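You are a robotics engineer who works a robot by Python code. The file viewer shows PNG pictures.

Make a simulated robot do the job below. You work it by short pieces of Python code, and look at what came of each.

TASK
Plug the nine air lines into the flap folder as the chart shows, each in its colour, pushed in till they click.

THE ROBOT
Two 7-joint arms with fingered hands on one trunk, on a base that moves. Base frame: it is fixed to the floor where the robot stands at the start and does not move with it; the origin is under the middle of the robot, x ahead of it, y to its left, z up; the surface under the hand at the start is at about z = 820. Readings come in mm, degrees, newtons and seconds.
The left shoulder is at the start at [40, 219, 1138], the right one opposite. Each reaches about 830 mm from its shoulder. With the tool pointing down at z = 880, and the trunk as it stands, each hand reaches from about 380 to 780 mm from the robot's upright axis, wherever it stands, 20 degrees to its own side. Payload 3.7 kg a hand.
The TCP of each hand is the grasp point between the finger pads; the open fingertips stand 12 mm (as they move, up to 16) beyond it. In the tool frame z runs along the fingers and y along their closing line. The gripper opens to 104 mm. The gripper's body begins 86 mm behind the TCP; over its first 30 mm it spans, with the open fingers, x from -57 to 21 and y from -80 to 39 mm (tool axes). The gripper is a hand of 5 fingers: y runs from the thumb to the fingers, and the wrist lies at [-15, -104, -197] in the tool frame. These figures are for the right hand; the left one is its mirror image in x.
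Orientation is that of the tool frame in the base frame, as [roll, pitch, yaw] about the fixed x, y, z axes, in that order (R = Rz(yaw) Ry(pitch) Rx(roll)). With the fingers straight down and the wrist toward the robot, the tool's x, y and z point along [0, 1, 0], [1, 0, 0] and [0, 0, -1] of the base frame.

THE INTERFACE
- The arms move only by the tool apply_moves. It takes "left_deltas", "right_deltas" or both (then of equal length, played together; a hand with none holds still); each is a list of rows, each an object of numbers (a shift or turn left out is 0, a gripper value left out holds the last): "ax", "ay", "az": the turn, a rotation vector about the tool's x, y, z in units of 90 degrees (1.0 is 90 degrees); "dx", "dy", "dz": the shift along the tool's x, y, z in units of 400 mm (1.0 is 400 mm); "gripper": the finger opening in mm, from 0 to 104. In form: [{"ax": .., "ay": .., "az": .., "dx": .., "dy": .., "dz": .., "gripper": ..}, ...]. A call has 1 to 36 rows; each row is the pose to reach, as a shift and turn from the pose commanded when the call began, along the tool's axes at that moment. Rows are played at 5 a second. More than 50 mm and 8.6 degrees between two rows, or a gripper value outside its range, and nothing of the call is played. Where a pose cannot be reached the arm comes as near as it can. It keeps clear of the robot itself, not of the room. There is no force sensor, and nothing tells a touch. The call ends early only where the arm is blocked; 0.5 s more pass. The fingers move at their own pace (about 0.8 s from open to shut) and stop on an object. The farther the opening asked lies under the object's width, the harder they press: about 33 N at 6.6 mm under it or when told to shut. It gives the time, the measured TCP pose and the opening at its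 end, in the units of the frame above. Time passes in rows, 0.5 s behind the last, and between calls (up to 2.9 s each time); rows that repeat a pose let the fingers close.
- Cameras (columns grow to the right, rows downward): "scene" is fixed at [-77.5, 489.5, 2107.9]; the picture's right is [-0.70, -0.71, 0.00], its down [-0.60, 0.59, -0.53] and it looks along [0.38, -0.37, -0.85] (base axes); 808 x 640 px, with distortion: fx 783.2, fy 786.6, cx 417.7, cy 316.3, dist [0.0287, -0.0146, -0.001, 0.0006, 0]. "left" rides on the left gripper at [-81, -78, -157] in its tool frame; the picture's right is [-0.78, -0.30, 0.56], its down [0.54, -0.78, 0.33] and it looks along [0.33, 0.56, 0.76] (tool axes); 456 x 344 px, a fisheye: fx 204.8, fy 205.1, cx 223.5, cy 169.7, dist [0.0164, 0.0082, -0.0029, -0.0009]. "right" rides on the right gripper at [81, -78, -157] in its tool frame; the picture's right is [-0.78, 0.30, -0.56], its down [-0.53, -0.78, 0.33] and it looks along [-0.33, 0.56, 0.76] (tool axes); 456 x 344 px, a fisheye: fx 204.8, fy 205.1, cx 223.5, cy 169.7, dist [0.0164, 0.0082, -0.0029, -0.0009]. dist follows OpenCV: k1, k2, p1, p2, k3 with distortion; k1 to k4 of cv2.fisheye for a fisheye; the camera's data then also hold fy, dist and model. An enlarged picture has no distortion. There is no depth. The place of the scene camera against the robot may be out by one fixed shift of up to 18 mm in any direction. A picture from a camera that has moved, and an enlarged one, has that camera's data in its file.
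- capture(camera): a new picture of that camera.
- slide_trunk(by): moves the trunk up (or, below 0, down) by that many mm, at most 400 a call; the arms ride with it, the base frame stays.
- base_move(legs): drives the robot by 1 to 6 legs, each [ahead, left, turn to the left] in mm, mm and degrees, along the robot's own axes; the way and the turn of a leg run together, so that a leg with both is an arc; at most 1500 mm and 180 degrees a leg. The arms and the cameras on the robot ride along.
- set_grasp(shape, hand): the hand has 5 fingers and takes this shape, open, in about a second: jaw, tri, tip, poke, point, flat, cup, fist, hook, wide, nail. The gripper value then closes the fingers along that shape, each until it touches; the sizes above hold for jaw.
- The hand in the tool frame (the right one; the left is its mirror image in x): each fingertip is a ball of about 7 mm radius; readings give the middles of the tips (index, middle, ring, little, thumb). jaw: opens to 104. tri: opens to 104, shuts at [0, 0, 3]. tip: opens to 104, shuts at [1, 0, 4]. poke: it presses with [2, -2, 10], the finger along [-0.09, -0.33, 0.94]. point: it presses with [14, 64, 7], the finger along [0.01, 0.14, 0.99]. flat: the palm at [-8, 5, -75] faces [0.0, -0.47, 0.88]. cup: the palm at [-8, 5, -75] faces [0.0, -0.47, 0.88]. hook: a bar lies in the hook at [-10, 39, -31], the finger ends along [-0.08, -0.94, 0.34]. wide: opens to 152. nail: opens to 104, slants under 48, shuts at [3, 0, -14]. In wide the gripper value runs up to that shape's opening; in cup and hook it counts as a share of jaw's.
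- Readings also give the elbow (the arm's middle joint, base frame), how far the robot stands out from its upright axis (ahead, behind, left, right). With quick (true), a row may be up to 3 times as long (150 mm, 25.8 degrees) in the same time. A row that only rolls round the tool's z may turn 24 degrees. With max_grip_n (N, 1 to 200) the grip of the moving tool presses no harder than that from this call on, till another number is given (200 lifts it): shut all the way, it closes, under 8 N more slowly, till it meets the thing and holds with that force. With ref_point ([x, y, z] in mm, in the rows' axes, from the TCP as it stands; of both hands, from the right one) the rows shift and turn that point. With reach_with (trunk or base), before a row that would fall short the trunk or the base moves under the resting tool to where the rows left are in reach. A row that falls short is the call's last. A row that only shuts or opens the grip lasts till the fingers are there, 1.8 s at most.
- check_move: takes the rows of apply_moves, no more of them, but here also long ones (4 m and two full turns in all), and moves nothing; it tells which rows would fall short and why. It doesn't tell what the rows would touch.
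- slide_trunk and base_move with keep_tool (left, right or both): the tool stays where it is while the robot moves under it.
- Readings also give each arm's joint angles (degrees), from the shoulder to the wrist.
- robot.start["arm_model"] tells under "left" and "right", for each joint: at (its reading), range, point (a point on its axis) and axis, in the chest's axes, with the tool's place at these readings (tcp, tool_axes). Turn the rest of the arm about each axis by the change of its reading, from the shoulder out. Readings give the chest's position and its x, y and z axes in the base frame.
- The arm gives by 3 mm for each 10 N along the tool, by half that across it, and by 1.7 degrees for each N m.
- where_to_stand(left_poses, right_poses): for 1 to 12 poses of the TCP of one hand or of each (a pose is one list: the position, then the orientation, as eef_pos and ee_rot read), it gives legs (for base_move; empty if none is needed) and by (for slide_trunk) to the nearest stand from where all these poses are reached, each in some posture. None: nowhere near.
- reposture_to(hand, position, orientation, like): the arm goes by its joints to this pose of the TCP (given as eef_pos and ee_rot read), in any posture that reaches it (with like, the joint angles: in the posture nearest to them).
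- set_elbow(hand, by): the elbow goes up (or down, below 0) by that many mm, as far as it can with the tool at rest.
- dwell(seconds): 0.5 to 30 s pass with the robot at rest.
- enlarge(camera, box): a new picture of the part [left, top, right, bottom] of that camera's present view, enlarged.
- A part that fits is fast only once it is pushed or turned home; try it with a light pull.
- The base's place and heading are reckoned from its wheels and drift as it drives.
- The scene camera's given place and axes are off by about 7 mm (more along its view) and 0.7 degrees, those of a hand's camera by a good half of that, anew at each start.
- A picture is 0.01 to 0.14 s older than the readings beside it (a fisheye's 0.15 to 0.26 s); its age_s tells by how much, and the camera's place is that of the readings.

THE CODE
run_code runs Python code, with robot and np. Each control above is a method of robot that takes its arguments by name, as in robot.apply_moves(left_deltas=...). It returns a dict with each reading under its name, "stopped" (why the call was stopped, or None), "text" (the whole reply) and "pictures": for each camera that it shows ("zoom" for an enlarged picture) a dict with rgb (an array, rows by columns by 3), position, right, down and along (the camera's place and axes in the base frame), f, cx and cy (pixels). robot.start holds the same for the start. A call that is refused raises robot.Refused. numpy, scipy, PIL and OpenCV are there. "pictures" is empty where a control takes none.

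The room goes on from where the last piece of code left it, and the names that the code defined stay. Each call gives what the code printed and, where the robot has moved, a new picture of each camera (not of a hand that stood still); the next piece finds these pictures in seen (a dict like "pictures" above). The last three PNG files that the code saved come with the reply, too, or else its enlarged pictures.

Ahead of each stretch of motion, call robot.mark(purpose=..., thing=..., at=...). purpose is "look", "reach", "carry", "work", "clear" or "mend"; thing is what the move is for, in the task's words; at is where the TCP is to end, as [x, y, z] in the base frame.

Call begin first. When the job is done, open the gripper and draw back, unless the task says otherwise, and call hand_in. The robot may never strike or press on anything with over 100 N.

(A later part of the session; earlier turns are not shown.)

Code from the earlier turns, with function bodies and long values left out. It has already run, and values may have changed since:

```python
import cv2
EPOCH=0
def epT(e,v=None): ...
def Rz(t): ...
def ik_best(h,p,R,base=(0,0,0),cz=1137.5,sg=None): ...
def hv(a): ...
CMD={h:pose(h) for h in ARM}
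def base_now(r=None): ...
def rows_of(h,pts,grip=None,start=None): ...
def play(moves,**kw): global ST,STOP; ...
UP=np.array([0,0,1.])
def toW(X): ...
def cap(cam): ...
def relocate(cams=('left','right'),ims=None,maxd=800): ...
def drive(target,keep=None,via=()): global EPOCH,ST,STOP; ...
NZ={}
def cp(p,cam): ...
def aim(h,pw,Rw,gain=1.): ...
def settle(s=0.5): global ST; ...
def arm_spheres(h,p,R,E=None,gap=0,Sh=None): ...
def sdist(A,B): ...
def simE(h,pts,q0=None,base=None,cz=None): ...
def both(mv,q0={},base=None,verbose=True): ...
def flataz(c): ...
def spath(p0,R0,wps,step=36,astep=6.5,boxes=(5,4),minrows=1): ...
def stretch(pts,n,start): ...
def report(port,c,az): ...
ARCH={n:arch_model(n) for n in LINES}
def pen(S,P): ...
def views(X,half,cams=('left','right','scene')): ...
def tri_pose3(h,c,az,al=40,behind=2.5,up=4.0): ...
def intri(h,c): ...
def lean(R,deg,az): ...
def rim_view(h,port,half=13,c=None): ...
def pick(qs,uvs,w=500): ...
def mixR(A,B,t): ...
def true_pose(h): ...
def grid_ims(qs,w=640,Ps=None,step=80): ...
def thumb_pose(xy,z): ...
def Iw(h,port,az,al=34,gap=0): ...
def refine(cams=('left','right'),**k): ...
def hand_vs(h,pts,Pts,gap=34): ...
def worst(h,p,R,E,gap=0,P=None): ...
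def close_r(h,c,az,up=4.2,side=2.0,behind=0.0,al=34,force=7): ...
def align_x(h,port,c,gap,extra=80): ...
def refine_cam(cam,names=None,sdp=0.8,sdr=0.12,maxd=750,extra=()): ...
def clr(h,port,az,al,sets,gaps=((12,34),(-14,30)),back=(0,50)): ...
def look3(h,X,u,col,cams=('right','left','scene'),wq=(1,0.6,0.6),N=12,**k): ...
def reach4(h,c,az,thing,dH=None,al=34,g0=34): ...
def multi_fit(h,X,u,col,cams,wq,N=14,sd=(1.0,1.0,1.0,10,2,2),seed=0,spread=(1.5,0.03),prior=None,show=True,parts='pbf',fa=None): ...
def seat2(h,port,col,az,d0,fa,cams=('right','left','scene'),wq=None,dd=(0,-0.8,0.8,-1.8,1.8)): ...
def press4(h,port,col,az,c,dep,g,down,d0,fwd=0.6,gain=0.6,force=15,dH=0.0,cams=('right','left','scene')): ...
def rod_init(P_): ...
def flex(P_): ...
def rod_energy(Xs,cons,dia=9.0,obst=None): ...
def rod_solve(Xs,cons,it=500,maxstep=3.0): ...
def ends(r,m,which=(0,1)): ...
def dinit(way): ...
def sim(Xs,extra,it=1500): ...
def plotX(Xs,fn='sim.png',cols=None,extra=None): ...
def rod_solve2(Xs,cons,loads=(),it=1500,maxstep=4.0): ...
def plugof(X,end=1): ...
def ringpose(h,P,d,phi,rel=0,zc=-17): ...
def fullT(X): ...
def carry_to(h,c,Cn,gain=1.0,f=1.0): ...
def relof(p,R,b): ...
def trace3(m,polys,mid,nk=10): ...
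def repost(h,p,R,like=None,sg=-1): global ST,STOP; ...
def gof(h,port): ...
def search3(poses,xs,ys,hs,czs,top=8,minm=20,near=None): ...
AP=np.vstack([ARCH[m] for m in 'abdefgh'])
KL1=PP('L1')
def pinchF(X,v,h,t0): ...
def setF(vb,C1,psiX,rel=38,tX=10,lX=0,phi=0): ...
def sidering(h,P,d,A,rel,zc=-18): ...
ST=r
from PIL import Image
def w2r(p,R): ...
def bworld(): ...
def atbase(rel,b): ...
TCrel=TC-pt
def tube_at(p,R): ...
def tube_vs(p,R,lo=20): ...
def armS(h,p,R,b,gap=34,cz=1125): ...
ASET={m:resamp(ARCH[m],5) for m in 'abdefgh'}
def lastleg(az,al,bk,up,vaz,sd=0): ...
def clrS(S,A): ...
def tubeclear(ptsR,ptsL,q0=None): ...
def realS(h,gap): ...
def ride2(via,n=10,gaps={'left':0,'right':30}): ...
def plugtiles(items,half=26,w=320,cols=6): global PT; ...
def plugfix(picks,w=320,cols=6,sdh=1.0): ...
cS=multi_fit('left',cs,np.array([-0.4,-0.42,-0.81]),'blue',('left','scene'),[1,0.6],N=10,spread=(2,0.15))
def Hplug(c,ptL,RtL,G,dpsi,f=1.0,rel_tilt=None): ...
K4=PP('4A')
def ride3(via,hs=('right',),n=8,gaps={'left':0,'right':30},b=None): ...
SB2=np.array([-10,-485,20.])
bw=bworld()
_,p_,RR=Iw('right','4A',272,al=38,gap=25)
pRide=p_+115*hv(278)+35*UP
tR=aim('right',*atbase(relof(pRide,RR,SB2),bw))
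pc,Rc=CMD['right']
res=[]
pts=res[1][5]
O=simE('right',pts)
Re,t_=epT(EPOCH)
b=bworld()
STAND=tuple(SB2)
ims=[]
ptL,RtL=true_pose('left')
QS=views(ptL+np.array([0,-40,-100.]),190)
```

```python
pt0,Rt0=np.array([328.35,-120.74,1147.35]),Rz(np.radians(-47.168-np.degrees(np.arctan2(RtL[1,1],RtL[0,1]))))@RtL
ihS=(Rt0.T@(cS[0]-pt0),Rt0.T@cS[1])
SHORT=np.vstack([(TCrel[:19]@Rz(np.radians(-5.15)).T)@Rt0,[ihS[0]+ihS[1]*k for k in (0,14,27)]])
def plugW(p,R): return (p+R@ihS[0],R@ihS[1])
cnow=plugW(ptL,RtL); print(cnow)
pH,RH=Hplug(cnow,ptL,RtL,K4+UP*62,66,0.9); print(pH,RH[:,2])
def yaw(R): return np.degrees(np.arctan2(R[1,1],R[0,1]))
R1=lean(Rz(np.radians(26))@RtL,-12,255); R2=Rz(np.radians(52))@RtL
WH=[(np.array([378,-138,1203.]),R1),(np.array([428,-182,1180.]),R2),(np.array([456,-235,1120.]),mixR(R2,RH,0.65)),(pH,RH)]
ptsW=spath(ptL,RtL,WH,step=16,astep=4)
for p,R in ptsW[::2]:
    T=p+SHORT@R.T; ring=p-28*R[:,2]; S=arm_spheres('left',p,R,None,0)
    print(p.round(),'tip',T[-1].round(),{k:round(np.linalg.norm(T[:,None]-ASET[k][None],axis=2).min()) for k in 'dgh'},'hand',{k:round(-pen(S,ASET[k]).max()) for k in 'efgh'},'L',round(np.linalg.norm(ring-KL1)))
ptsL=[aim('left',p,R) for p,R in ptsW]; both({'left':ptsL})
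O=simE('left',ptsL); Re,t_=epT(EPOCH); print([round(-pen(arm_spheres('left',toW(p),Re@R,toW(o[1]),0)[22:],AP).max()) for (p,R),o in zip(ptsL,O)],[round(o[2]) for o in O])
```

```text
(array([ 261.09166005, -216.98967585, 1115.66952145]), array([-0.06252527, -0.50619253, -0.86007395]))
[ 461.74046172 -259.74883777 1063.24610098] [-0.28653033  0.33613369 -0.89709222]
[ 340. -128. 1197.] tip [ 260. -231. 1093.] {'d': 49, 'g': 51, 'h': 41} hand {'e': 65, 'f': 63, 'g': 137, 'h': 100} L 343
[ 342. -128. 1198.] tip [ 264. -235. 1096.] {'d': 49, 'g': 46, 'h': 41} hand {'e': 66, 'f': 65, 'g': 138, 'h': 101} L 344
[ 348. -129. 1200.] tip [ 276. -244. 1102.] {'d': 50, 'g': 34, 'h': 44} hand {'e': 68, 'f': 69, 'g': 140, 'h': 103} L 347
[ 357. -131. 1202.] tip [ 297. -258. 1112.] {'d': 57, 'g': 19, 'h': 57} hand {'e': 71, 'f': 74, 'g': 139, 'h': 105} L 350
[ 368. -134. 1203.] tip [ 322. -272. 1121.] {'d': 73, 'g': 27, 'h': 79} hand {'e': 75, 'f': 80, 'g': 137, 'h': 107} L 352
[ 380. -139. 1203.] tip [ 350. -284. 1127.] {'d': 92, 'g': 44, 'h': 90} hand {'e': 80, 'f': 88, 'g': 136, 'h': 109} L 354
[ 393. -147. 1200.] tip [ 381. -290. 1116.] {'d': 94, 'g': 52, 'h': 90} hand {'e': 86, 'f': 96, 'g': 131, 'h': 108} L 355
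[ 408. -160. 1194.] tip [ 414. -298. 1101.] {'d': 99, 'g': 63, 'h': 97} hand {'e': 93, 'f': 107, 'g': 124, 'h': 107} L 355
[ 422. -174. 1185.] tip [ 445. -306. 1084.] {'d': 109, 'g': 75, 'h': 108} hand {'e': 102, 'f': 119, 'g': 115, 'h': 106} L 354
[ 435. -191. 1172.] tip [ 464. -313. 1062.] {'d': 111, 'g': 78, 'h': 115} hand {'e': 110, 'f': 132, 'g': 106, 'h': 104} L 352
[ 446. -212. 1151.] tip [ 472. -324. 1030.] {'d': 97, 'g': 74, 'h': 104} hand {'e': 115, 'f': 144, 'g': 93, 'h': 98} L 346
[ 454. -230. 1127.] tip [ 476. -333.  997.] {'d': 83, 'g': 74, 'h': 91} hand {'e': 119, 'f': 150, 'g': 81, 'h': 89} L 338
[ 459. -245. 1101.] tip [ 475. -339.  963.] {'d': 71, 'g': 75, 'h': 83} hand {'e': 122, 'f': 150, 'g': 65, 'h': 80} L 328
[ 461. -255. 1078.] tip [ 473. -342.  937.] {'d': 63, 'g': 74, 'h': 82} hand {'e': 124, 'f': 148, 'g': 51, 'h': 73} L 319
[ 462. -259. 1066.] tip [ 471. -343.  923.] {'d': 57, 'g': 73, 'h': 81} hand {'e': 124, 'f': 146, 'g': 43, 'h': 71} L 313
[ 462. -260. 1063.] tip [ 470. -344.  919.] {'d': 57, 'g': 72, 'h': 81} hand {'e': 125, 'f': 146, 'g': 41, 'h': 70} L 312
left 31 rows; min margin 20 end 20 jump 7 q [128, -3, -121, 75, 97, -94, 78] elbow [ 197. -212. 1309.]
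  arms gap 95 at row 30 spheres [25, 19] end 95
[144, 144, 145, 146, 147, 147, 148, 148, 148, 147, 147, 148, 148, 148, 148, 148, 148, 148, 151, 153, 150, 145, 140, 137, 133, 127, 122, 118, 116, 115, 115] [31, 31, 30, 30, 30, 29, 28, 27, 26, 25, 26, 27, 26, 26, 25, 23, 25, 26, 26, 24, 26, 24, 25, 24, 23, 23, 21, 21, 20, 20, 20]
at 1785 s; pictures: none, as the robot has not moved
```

```python
ptsW=spath(ptL,RtL,WH[:3]+[(pH+np.array([0,3,28.]),RH)],step=17,astep=4.2)
ptsL=[aim('left',p,R) for p,R in ptsW]; both({'left':ptsL})
robot.mark(purpose='carry',thing='blue plug for 4A',at=ptsL[-1][0].tolist())
play({'left':(ptsL,None)}); settle(1.0)
PORT='4A'; AZ=272; AL=38
refine(('left','right')); ptL,RtL=true_pose('left'); cn=plugW(ptL,RtL); print(cn)
QS=views(cn[0],60); Image.fromarray(grid_ims(QS)).save('t.png')
```

```text
left 29 rows; min margin 19 end 19 jump 8 q [130, -3, -120, 73, 98, -96, 74] elbow [ 189. -213. 1319.]
  arms gap 120 at row 28 spheres [24, 19] end 120
t 1791.3 stopped None
left [ 450.7 -268.2 1088.7] err [ 0.4  0.1 -0.8] [ 0.1 -0.1 -0.2] gap 0.0 tips [-5.0, -14.0, -4.0] [6.6, 10.8, -3.4] q [120, 2, -104, 74, 82, -108, 74] elbow [206.3, -180.3, 1275.8] cz 1121.9
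left fix [ 1.74  1.66  0.07 -0.08 -0.06  0.15] ['P', '4A', '4B', '3B', 'N1', '2A', 'M1'] worst 0.3
right fix [-1.34  6.47  1.1  -0.08  0.05  0.24] ['4A', '4B', '3A', '3B', 'N1', '2A', '2B'] worst 0.11
(array([ 467.84856819, -340.39518848,  973.45584449]), array([ 0.04718415, -0.02683427, -0.99851055]))
at 1794 s; pictures: scene, left, t.png
```

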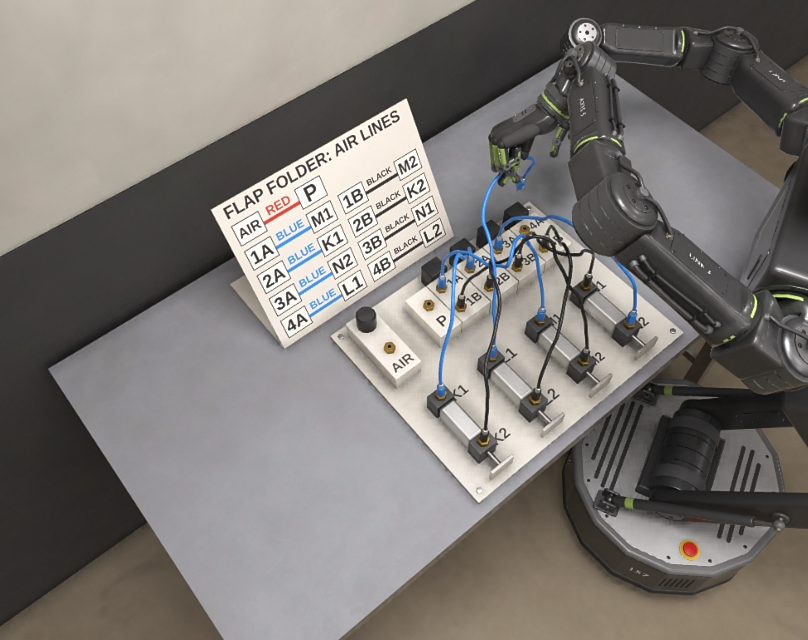

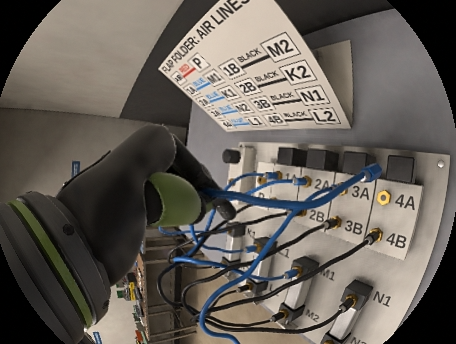

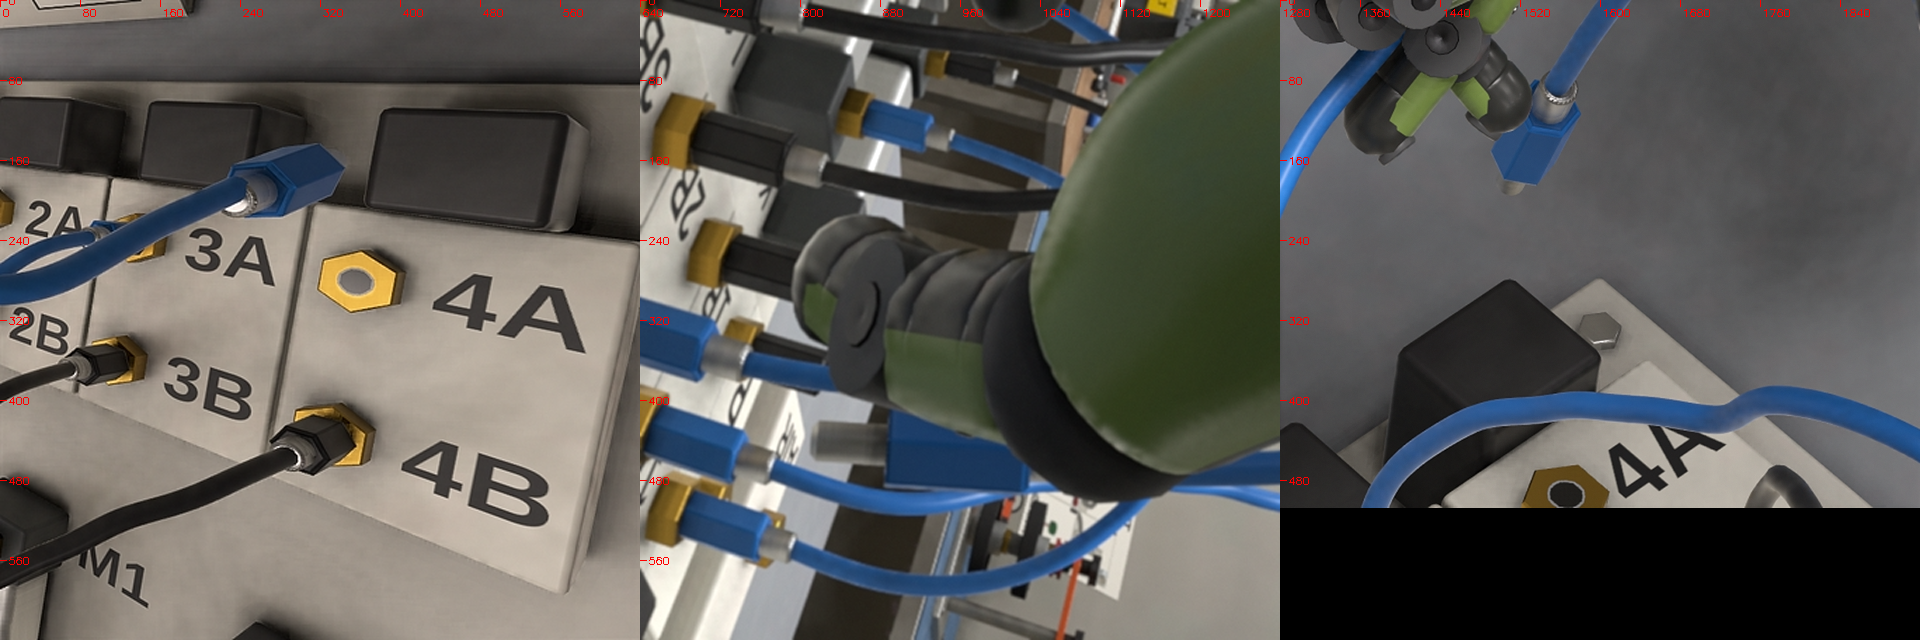

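```python
X0=pick(QS,[(296,177),(958,450),(1535,147)],w=640)
c=look3('right',X0,np.array([0.15,0,-1.]),'blue',cams=('right','left','scene'),wq=(0.7,1,0.6),N=14,spread=(1.5,0.1))
print(c[0],c[1],flataz(c)); Image.fromarray(rim_view('right','4A')).save('r.png')
print(robot.start['arm_model']['left'] if False else [j['range'] for j in robot.start['arm_model']['left']['joints']] if 'joints' in robot.start['arm_model']['left'] else robot.start['arm_model']['left'].keys())
```

```text
picked [ 498.7 -351.9  981.1] [2.4 2.  2.4]
right fix [-1.42  6.52  1.11 -0.09  0.07  0.23] ['4A', '4B', '3A', '3B', 'N1', '2A', '2B'] worst 0.15
left fix [ 1.72  1.65  0.18 -0.08 -0.08  0.16] ['P', '4A', '4B', '3A', '3B', 'N1', '2A'] worst 0.18
0.776 [ 498.6 -350.3  982.7] [ 0.258 -0.11  -0.96 ] 9
0.774 [ 498.6 -350.3  982.7] [ 0.258 -0.11  -0.96 ] 8
0.773 [ 498.6 -350.3  982.7] [ 0.26  -0.114 -0.959] 8
0.773 [ 498.6 -350.3  982.6] [ 0.258 -0.111 -0.96 ] 9
axis ahead of the grip 104.9, sideways -20.9, grip above centre -14.9, alpha 31.1 beta -14.8 | tips (up,fwd,side) [[-16.6, -110.4, 46.7], [-1.4, -101.3, 43.3], [-20.7, -106.8, -1.8]]
4A tip: forward -11.69 sideways -36.03 height 72.63 | lean forward -6.8 sideways -14.6
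[ 498.56607523 -350.31867266  982.65515618] [ 0.25799347 -0.10965352 -0.95990389] 9.199117717847683
dict_keys(['at', 'range', 'point', 'axis', 'slides', 'tcp', 'tool_axes'])
at 1794 s; pictures: t.png, r.png
```

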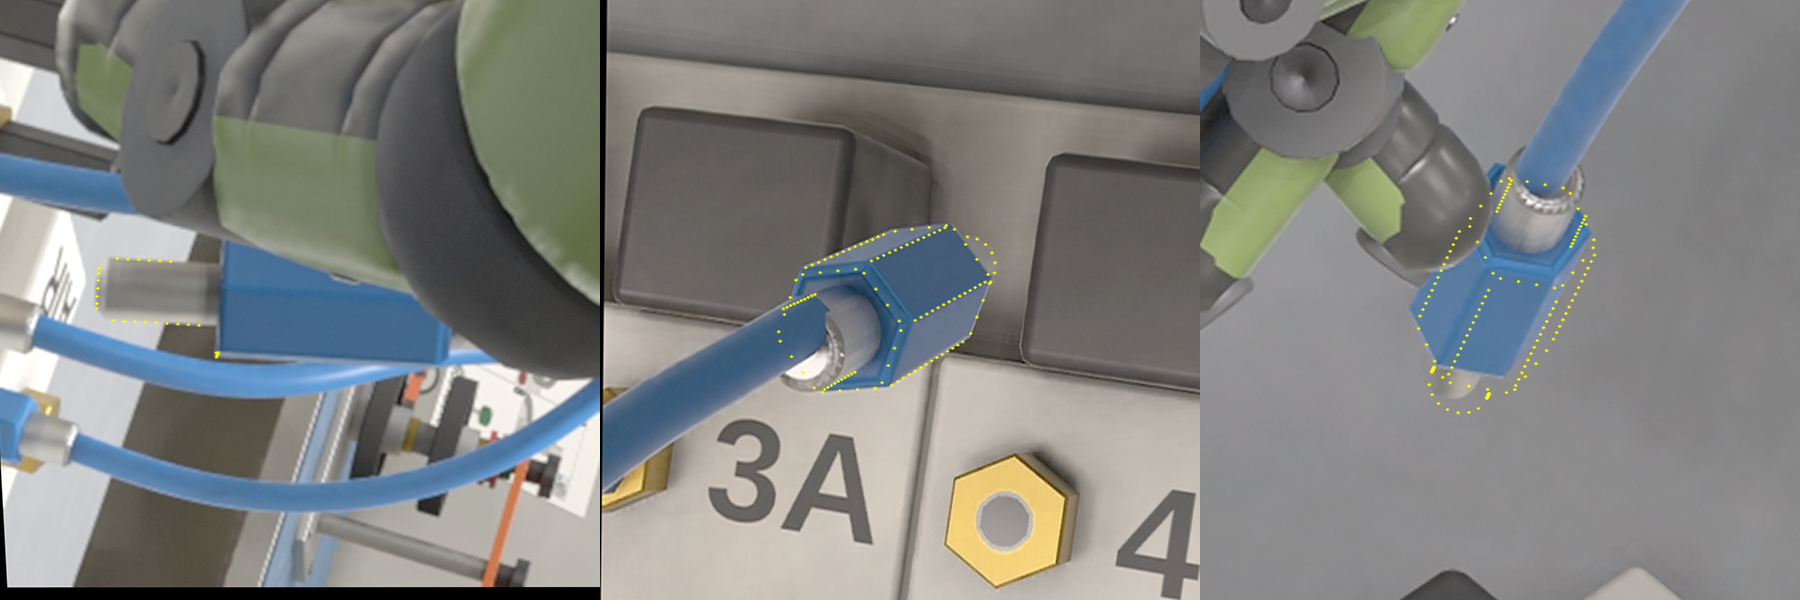

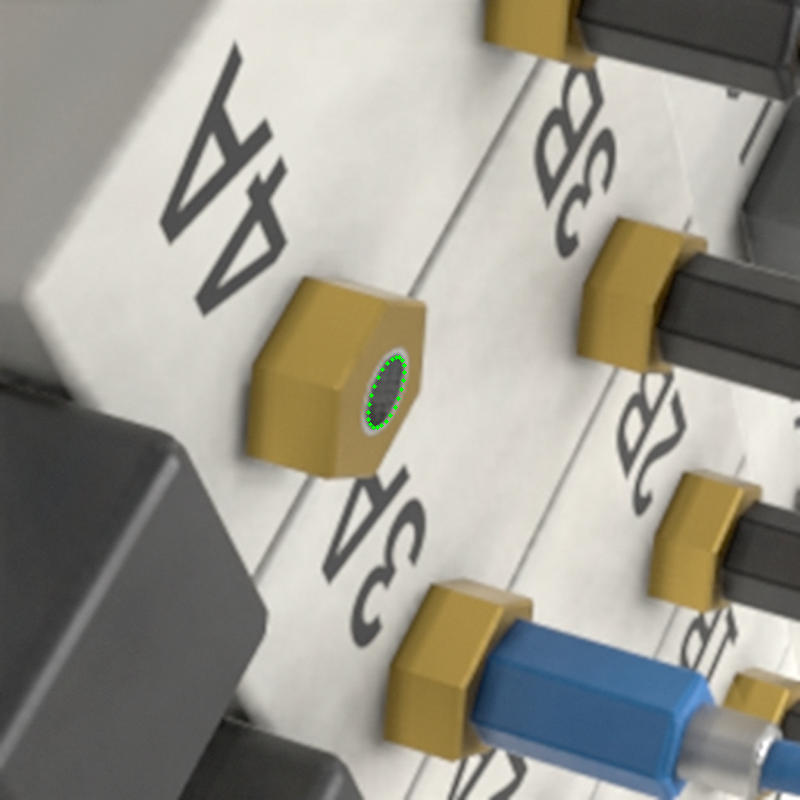

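```python
print(robot.start['arm_model']['left']['range'])
ptL,RtL=true_pose('left')
for dpsi in (0,-8,-20):
  for f in (0.5,0.8,1.1):
    p,R=Hplug(c,ptL,RtL,K4+UP*50,dpsi,f); t=aim('left',p,R); m,Q,E=ik_best('left',t[0],t[1],*base_now(),sg=-1); S=arm_spheres('left',p,R,toW(E),0)
    _,p_,R_=Iw('right','4A',272,al=38,gap=23); S2=arm_spheres('right',p_,R_,None,30)
    print(dpsi,f,p.round(),round(m),Q.round(),E.round(),{k:round(-pen(S,ASET[k]).max()) for k in 'dgh'},'arms',round(sdist(S,S2)[0]))
```

```text
[[-66.0, 170.0], [-23.0, 147.0], [-147.0, 147.0], [2.0, 144.0], [-164.0, 164.0], [-115.0, 115.0], [-172.0, 172.0]]
0 0.5 [ 447. -255. 1051.] 17 [ 127.   -6. -124.   73.  100.  -97.   72.] [ 202. -226. 1301.] {'d': 72, 'g': 22, 'h': 52} arms 50
0 0.8 [ 457. -259. 1055.] 13 [ 123.  -10. -123.   64.   98. -102.   65.] [ 216. -241. 1282.] {'d': 82, 'g': 32, 'h': 62} arms 33
0 1.1 [ 466. -263. 1059.] 8 [ 120.  -15. -124.   53.   98. -106.   57.] [ 226. -265. 1264.] {'d': 92, 'g': 41, 'h': 73} arms 15
-8 0.5 [ 460. -253. 1051.] 19 [ 126.   -4. -121.   75.   95.  -94.   67.] [ 202. -213. 1299.] {'d': 84, 'g': 31, 'h': 60} arms 58
-8 0.8 [ 468. -258. 1055.] 15 [ 122.   -8. -120.   67.   93.  -99.   61.] [ 216. -230. 1281.] {'d': 93, 'g': 40, 'h': 71} arms 40
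-8 1.1 [ 477. -263. 1059.] 11 [ 118.  -12. -118.   57.   90. -104.   53.] [ 228. -250. 1260.] {'d': 102, 'g': 48, 'h': 82} arms 22
-20 0.5 [ 479. -253. 1051.] 23 [ 123.    0. -116.   78.   86.  -90.   60.] [ 204. -190. 1289.] {'d': 100, 'g': 43, 'h': 77} arms 67
-20 0.8 [ 486. -259. 1055.] 19 [ 120.   -4. -114.   71.   84.  -96.   54.] [ 217. -209. 1273.] {'d': 109, 'g': 51, 'h': 87} arms 53
-20 1.1 [ 494. -267. 1059.] 15 [ 117.   -8. -112.   63.   81. -100.   47.] [ 229. -230. 1256.] {'d': 114, 'g': 59, 'h': 97} arms 38
at 1794 s; pictures: none, as the robot has not moved
```

```python
pH,RH=Hplug(c,ptL,RtL,K4+UP*54+np.array([-2,0,0]),-10,0.55); tL=aim('left',pH,RH)
Qh=RH@RtL.T; cn=(K4+UP*54,Qh@c[1]); print(cn)
pw_,Rw_=tri_pose3('right',cn,270,38,0.0,3.9); tR=aim('right',pw_+42*hv(272)+14*UP,Rw_)
ptsL=spath(*CMD['left'],[tL],step=10,astep=2.5,boxes=(3,3)); ptsR=spath(*CMD['right'],[tR],step=12,astep=2.5,boxes=(3,3))
n=max(len(ptsL),len(ptsR)); ptsL=stretch(ptsL,n,CMD['left']); ptsR=stretch(ptsR,n,CMD['right'])
both({'left':ptsL,'right':ptsR})
r=robot.check_move(left_deltas=rows_of('left',ptsL+[(tL[0]-UP*40,tL[1])],[None]*(n+1)),right_deltas=rows_of('right',ptsR+ptsR[-1:],[None]*(n+1))); print(r['text'][:600])
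```

```text
(array([ 469.11094872, -342.84947966,  938.10949073]), array([ 0.10688596, -0.06955319, -0.99186998]))
left 11 rows; min margin 9 end 19 jump 3 q [124, -3, -118, 75, 91, -96, 65] elbow [ 205. -206. 1292.]
right 11 rows; min margin 24 end 32 jump 2 q [74, 40, -67, 84, 127, -83, -138] elbow [ 374. -776. 1061.]
  arms gap 41 at row 10 spheres [24, 21] end 41
every row is in reach
left fingertips at the last pose, as now bent (base frame): [[441.0, -279.0, 1016.0], [464.0, -288.0, 1068.0], [458.0, -280.0, 1082.0], [455.0, -274.0, 1093.0], [458.0, -257.0, 1020.0]]
right fingertips at the last pose, as now bent (base frame): [[433.0, -404.0, 946.0], [432.0, -392.0, 959.0], [456.0, -425.0, 1014.0], [456.0, -422.0, 1026.0], [481.0, -399.0, 959.0]]
at 1794 s; pictures: scene
```

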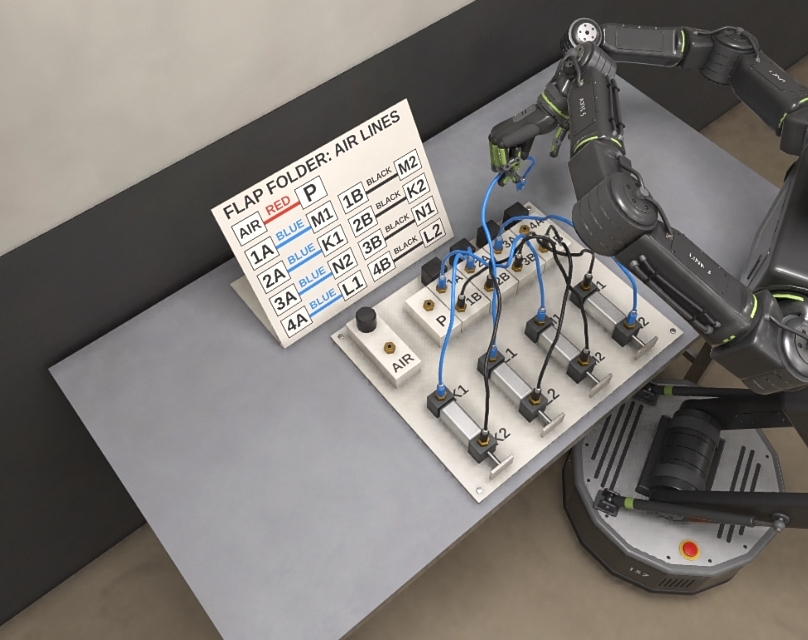

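```python
robot.mark(purpose='reach',thing='blue plug for 4A',at=tR[0].tolist())
play({'left':(ptsL,None),'right':(ptsR,34)}); settle(1.0)
c=look3('right',cn[0],cn[1],'blue',cams=('right','left','scene'),wq=(1,0.8,0.4),N=16,spread=(4,0.1))
```

```text
t 1796.2 stopped None
left [ 449.5 -265.4 1055.8] err [-1.2  0.2  1.2] [ 0.  -0.4  0.1] gap 0.0 tips [-5.0, -14.0, -4.0] [6.6, 10.8, -3.4] q [117, 1, -107, 76, 80, -104, 66] elbow [217.3, -184.4, 1266.9] cz 1125.3
right [ 455.5 -399.7  956.1] err [ 0.6  1.6 -1.1] [0.2 0.1 0.3] gap 33.1 tips [9.2, 23.6, 3.6] [0.2, -24.4, 2.4] q [77, 40, -73, 84, 130, -80, -140] elbow [381.5, -780.0, 1076.0] cz 1125.3
right fix [-0.91  6.15  1.1  -0.03 -0.04  0.14] ['4A', '4B', '3A', '3B', 'N1', '2A', 'N2'] worst 0.16
left fix [ 0.59  1.31  0.41  0.   -0.09  0.14] ['4A', '3A', '3B', 'N1', '2A', 'M1', '1A'] worst 0.12
0.665 [ 480.2 -345.9  937.9] [ 0.149 -0.021 -0.989] 1
0.64 [ 478.5 -341.4  936. ] [ 0.21  -0.072 -0.975] 57
0.618 [ 478.1 -340.2  935.5] [ 0.212 -0.056 -0.976] 57
0.598 [ 477.7 -339.   935. ] [ 0.209 -0.043 -0.977] 59
axis ahead of the grip 44.1, sideways -6.2, grip above centre 17.2, alpha 40.6 beta -2.6 | tips (up,fwd,side) [[11.3, -50.9, 30.4], [25.2, -39.4, 30.4], [16.8, -45.9, -17.9]]
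4A tip: forward -4.16 sideways -15.01 height 27.15 | lean forward -1.5 sideways -8.5
at 1798 s; pictures: scene, right, left, t.png
```

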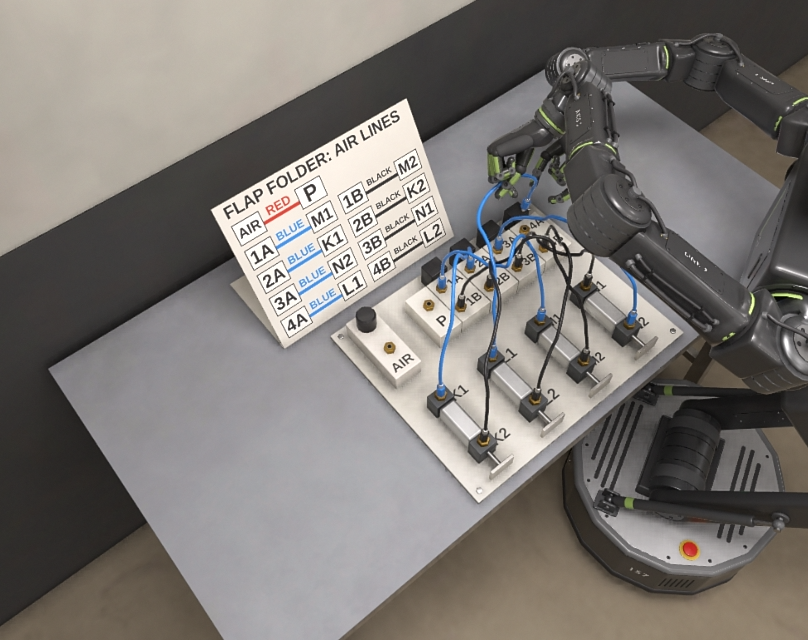

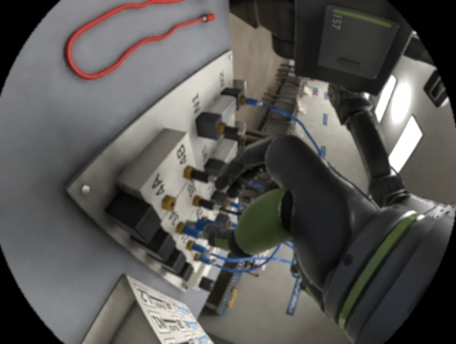

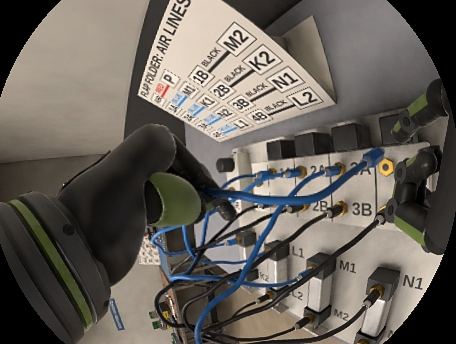

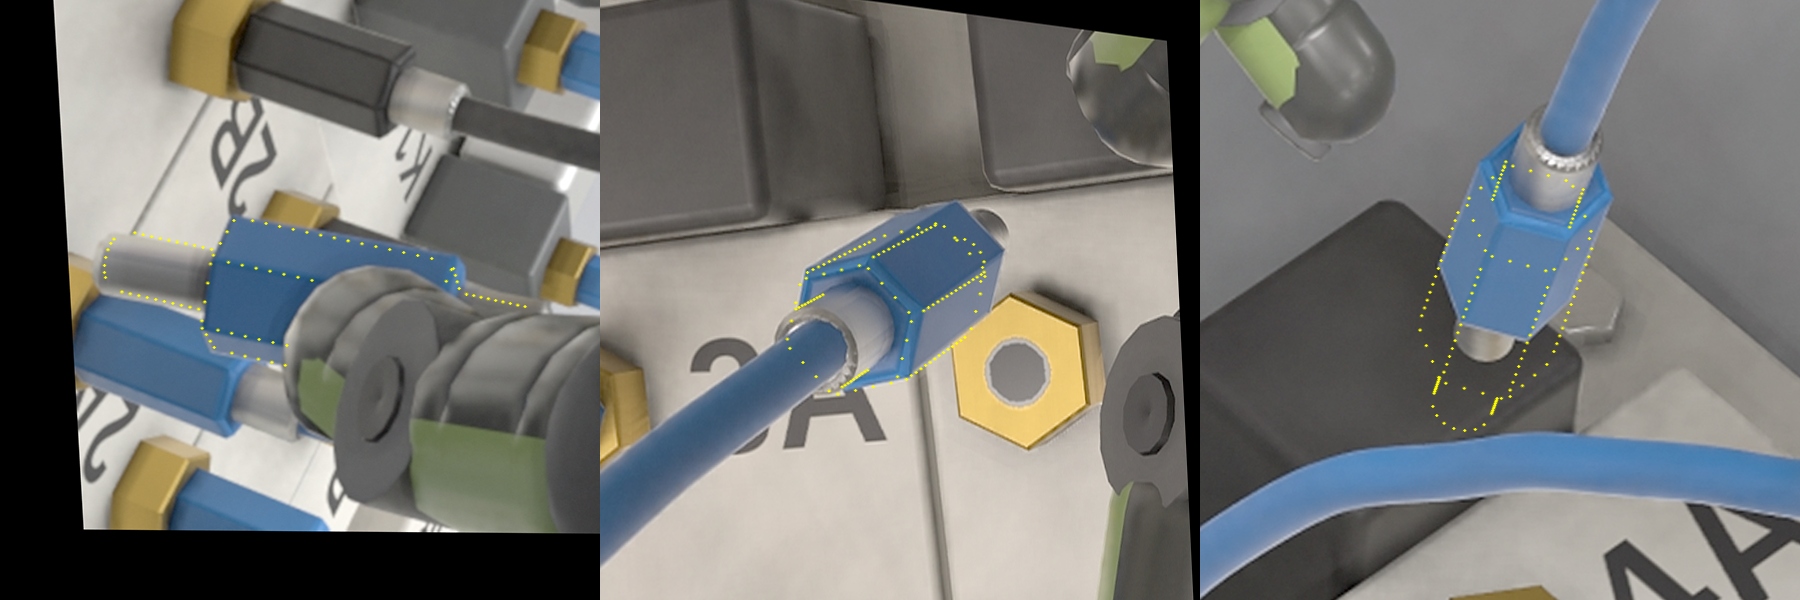

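```python
c1=multi_fit('right',c[0]+[2,-3,2],np.array([0.18,-0.07,-0.98]),'blue',('left','scene'),[1,0.7],N=8,spread=(2,0.05),show=False)
c=multi_fit('right',c1[0],c1[1],'blue',('right','left','scene'),[1,0.8,0.5],N=10,spread=(1.5,0.04)); intri('right',c); report(PORT,c,AZ)
plugtiles([('right',p) for p in ('4A','4B','3A','3B','N1','N2')]+[('left',p) for p in ('4A','4B','3A','3B','N1','M1')]) if False else None
```

```text
1.075 [ 481.1 -349.6  943.5] [ 0.203 -0.091 -0.975] 4
1.075 [ 481.1 -349.6  943.5] [ 0.203 -0.09  -0.975] 3
1.075 [ 481.1 -349.6  943.5] [ 0.203 -0.09  -0.975] 4
1.075 [ 481.1 -349.6  943.5] [ 0.203 -0.09  -0.975] 3
0.804 [ 481.1 -349.6  943.3] [ 0.199 -0.091 -0.976] 3
0.804 [ 481.1 -349.6  943.3] [ 0.199 -0.091 -0.976] 4
0.804 [ 481.1 -349.6  943.3] [ 0.199 -0.091 -0.976] 4
0.804 [ 481.1 -349.6  943.3] [ 0.199 -0.091 -0.976] 3
axis ahead of the grip 41.0, sideways -7.5, grip above centre 9.6, alpha 36.6 beta -5.5 | tips (up,fwd,side) [[4.5, -47.3, 32.1], [19.2, -36.8, 31.2], [7.8, -42.9, -16.5]]
4A tip: forward -9.81 sideways -17.06 height 32.86 | lean forward -5.6 sideways -11.2
at 1798 s; pictures: t.png
```

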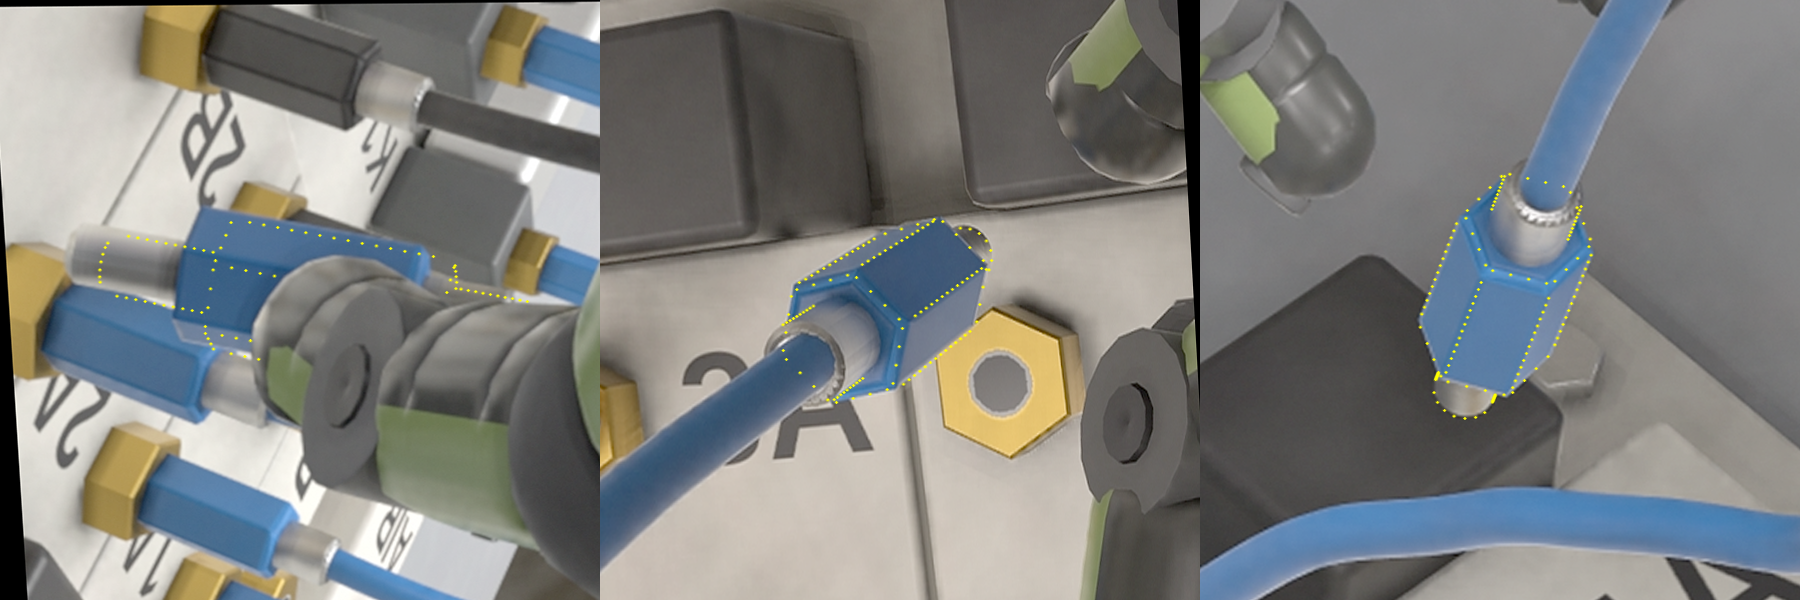

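```python
ims=[cv2.resize(rim_view(cm,'4A',half=16),(500,500)) for cm in ('right','left','scene')]; Image.fromarray(np.hstack(ims)).save('r.png')
qL=cp(cap('left'),'left'); d=c[0]-qL['position']; d/=np.linalg.norm(d); res=[]
for s in (2,4,6):
    res.append(multi_fit('right',c[0]+s*d,c[1],'blue',('right','left'),[1,1],N=4,spread=(0.7,0.02),show=(s==4),fa=3))
print([k for k in NZ if k[0]=='scene'][-1], NZ[[k for k in NZ if k[0]=='scene'][-1]])
```

```text
0.892 [ 481.3 -347.7  938.6] [ 0.206 -0.124 -0.971] 1
0.892 [ 481.3 -347.7  938.6] [ 0.206 -0.125 -0.971] 1
0.892 [ 481.3 -347.7  938.6] [ 0.206 -0.125 -0.971] 1
0.891 [ 481.3 -347.7  938.6] [ 0.205 -0.124 -0.971] 1
0.889 [ 481.3 -347.6  938.5] [ 0.206 -0.127 -0.97 ] 1
0.889 [ 481.3 -347.6  938.5] [ 0.206 -0.127 -0.97 ] 1
0.889 [ 481.3 -347.6  938.5] [ 0.206 -0.127 -0.97 ] 1
0.889 [ 481.3 -347.6  938.5] [ 0.206 -0.127 -0.97 ] 1
0.878 [ 481.3 -347.7  938.4] [ 0.206 -0.128 -0.97 ] 1
0.878 [ 481.3 -347.7  938.5] [ 0.206 -0.128 -0.97 ] 1
0.878 [ 481.3 -347.7  938.4] [ 0.206 -0.128 -0.97 ] 2
0.756 [ 480.1 -348.9  938.9] [ 0.179 -0.037 -0.983] 25
('scene', (np.float64(-77.6), np.float64(489.3), np.float64(2107.9)), 26) [ 0.0520815  -0.18607839 -0.12376712  0.00518374 -0.00249758  0.00076275]
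at 1798 s; pictures: r.png, t.png
```

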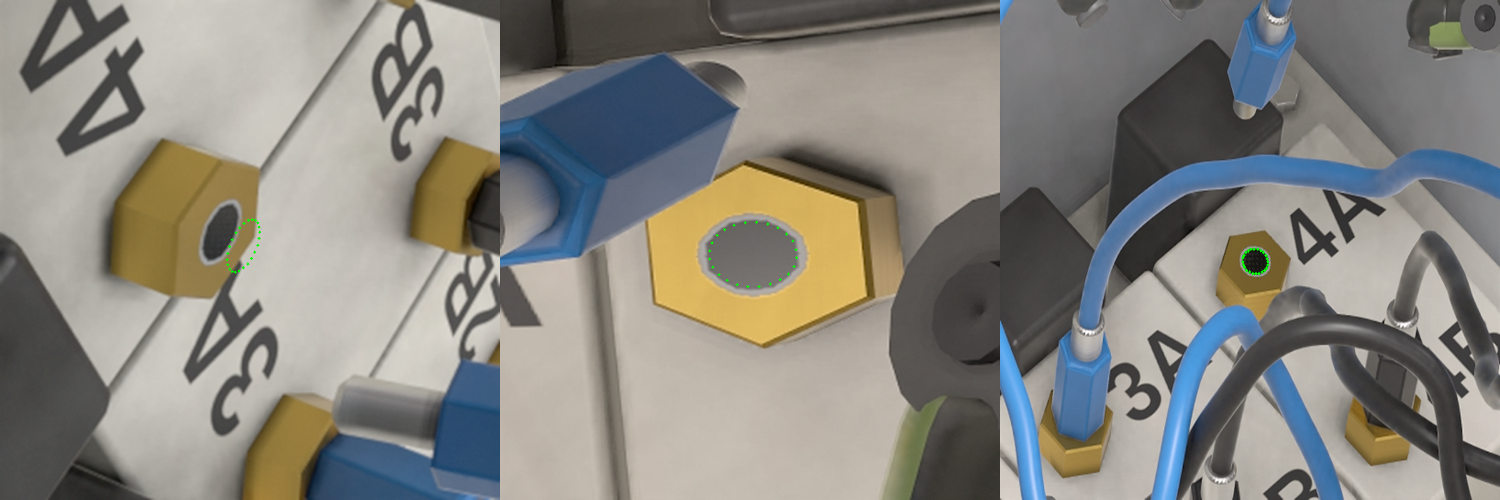

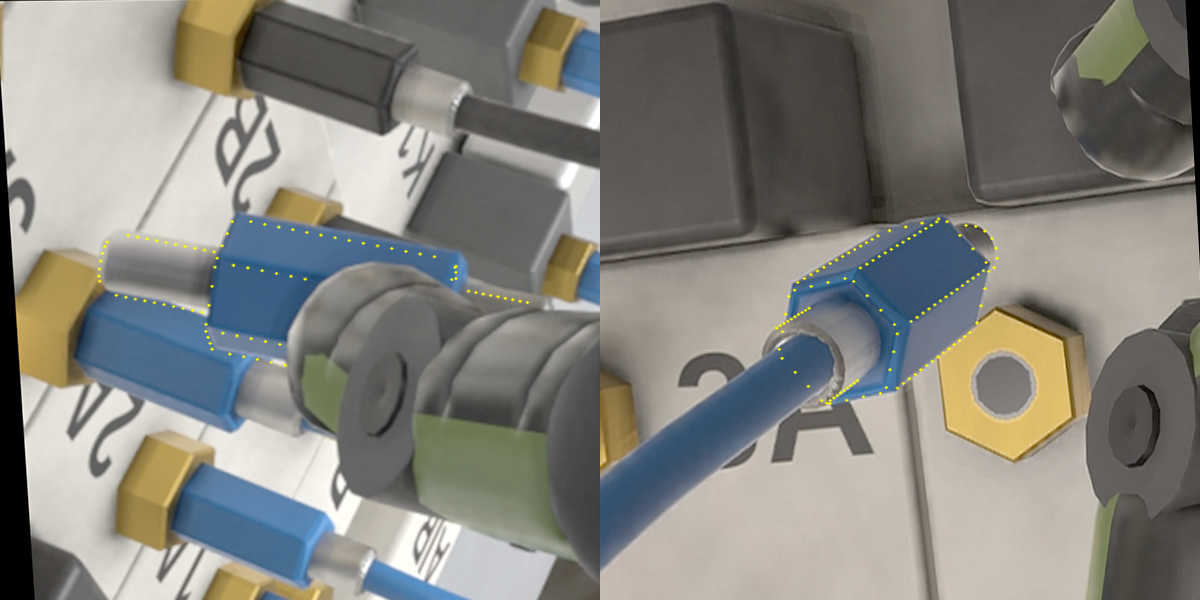

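```python
c=look3('right',c1[0],c1[1],'blue',cams=('right','left','scene'),wq=(1,0.8,0.5),N=8,fa=3)
ims=[cv2.resize(rim_view(cm,'4A',half=16),(500,500)) for cm in ('right',)]; Image.fromarray(np.hstack(ims)).save('r.png')
```

```text
right fix [-0.95  6.22  0.98 -0.05 -0.05  0.13] ['4A', '4B', '3A', '3B', 'N1', '2A', 'N2'] worst 0.1
left fix [ 0.18  1.29  0.58 -0.01 -0.17  0.13] ['4A', '3A', '3B', 'N1', '2A', '1A', 'M2'] worst 0.13
1.019 [ 481.2 -349.3  942.4] [ 0.201 -0.086 -0.976] 4
1.019 [ 481.2 -349.3  942.4] [ 0.201 -0.087 -0.976] 4
1.019 [ 481.2 -349.3  942.4] [ 0.201 -0.087 -0.976] 4
1.019 [ 481.2 -349.3  942.4] [ 0.201 -0.087 -0.976] 3
axis ahead of the grip 35.4, sideways -8.5, grip above centre 12.3, alpha 36.9 beta -5.6 | tips (up,fwd,side) [[7.2, -41.7, 33.1], [21.8, -31.1, 32.3], [10.4, -37.3, -15.5]]
4A tip: forward -9.42 sideways -17.16 height 31.94 | lean forward -5.3 sideways -11.3
at 1798 s; pictures: t.png, r.png
```

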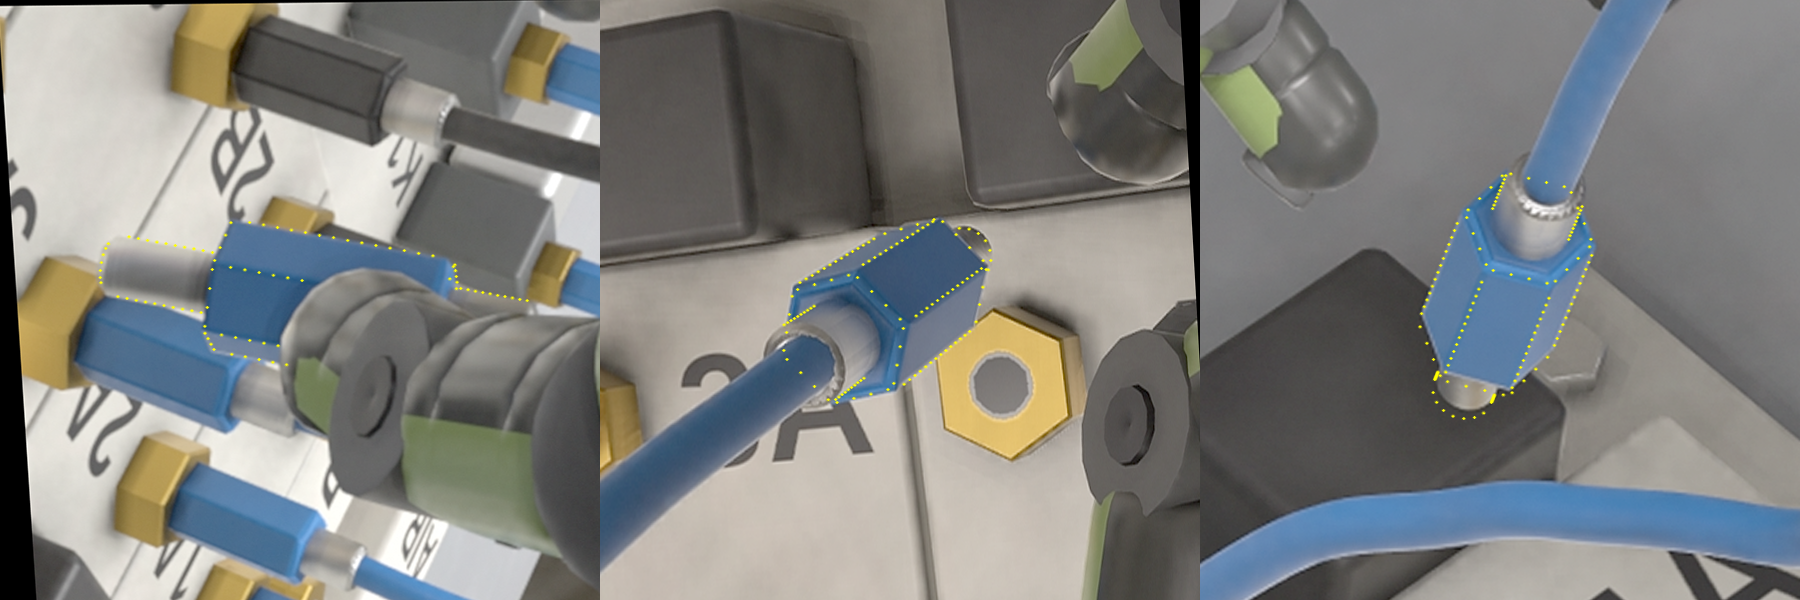

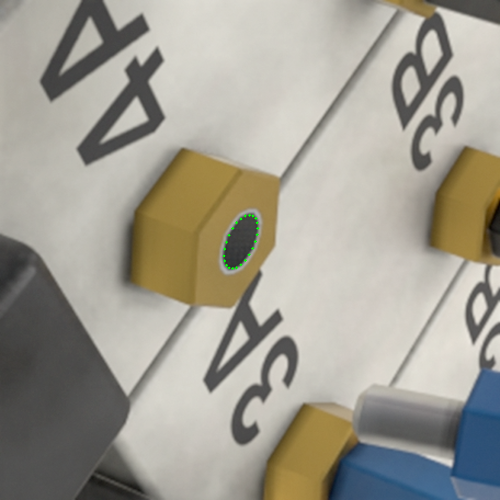

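```python
AZ=273; AL=36
t=aim('right',*tri_pose3('right',c,AZ,AL,0.0,3.9)); pts=spath(*CMD['right'],[t],step=14,astep=3); both({'right':pts})
SL=realS('left',0); SR=arm_spheres('right',t[0],t[1],simE('right',pts)[-1][1],28); print(sdist(SL,SR))
if sdist(SL,SR)[0]>12:
    cn=reach4('right',c,AZ,'blue plug for 4A',al=AL,g0=34); settle(0.6)
    c=look3('right',c[0],c[1],'blue',cams=('right','left','scene'),wq=(1,0.8,0.4),N=8,fa=4)
```

```text
right 10 rows; min margin 29 end 29 jump 1 q [77, 35, -72, 80, 124, -80, -143] elbow [ 384. -746. 1070.]
  arms gap 27 at row 9 spheres [25, 23] end 27
(np.float64(28.45685026701929), (np.int64(25), np.int64(23)))
t 1799.3 stopped None
right [ 466.9 -366.7  946.9] err [ 1.3  0.1 -0.7] [ 0.2 -0.   0.3] gap 30.0 tips [9.1, 21.0, 3.5] [-0.1, -22.2, 3.6] q [78, 35, -73, 80, 125, -79, -143] elbow [389.3, -749.8, 1072.9] cz 1125.3
right fix [-1.89  6.74  1.59  0.03 -0.17  0.21] ['4A', '4B', '3A', '3B', 'N1', '2A', '1A'] worst 0.18
left fix [ 0.06  1.39  0.74 -0.05 -0.19  0.11] ['3A', '3B', 'N1', '2A', '1A', 'P', 'M2'] worst 0.15
1.027 [ 480.9 -349.6  942.2] [ 0.214 -0.121 -0.969] 5
1.027 [ 480.9 -349.6  942.2] [ 0.214 -0.12  -0.969] 5
1.027 [ 480.9 -349.6  942.2] [ 0.214 -0.121 -0.969] 5
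1.027 [ 480.9 -349.6  942.2] [ 0.214 -0.121 -0.969] 4
axis ahead of the grip 1.3, sideways -0.1, grip above centre 4.0, alpha 33.9 beta -0.5 | tips (up,fwd,side) [[-3.4, -7.3, 21.4], [11.4, 3.2, 20.7], [3.9, -2.1, -21.8]]
4A tip: forward -10.95 sideways -16.97 height 31.88 | lean forward -7.5 sideways -11.9
at 1801 s; pictures: scene, right, t.png
```

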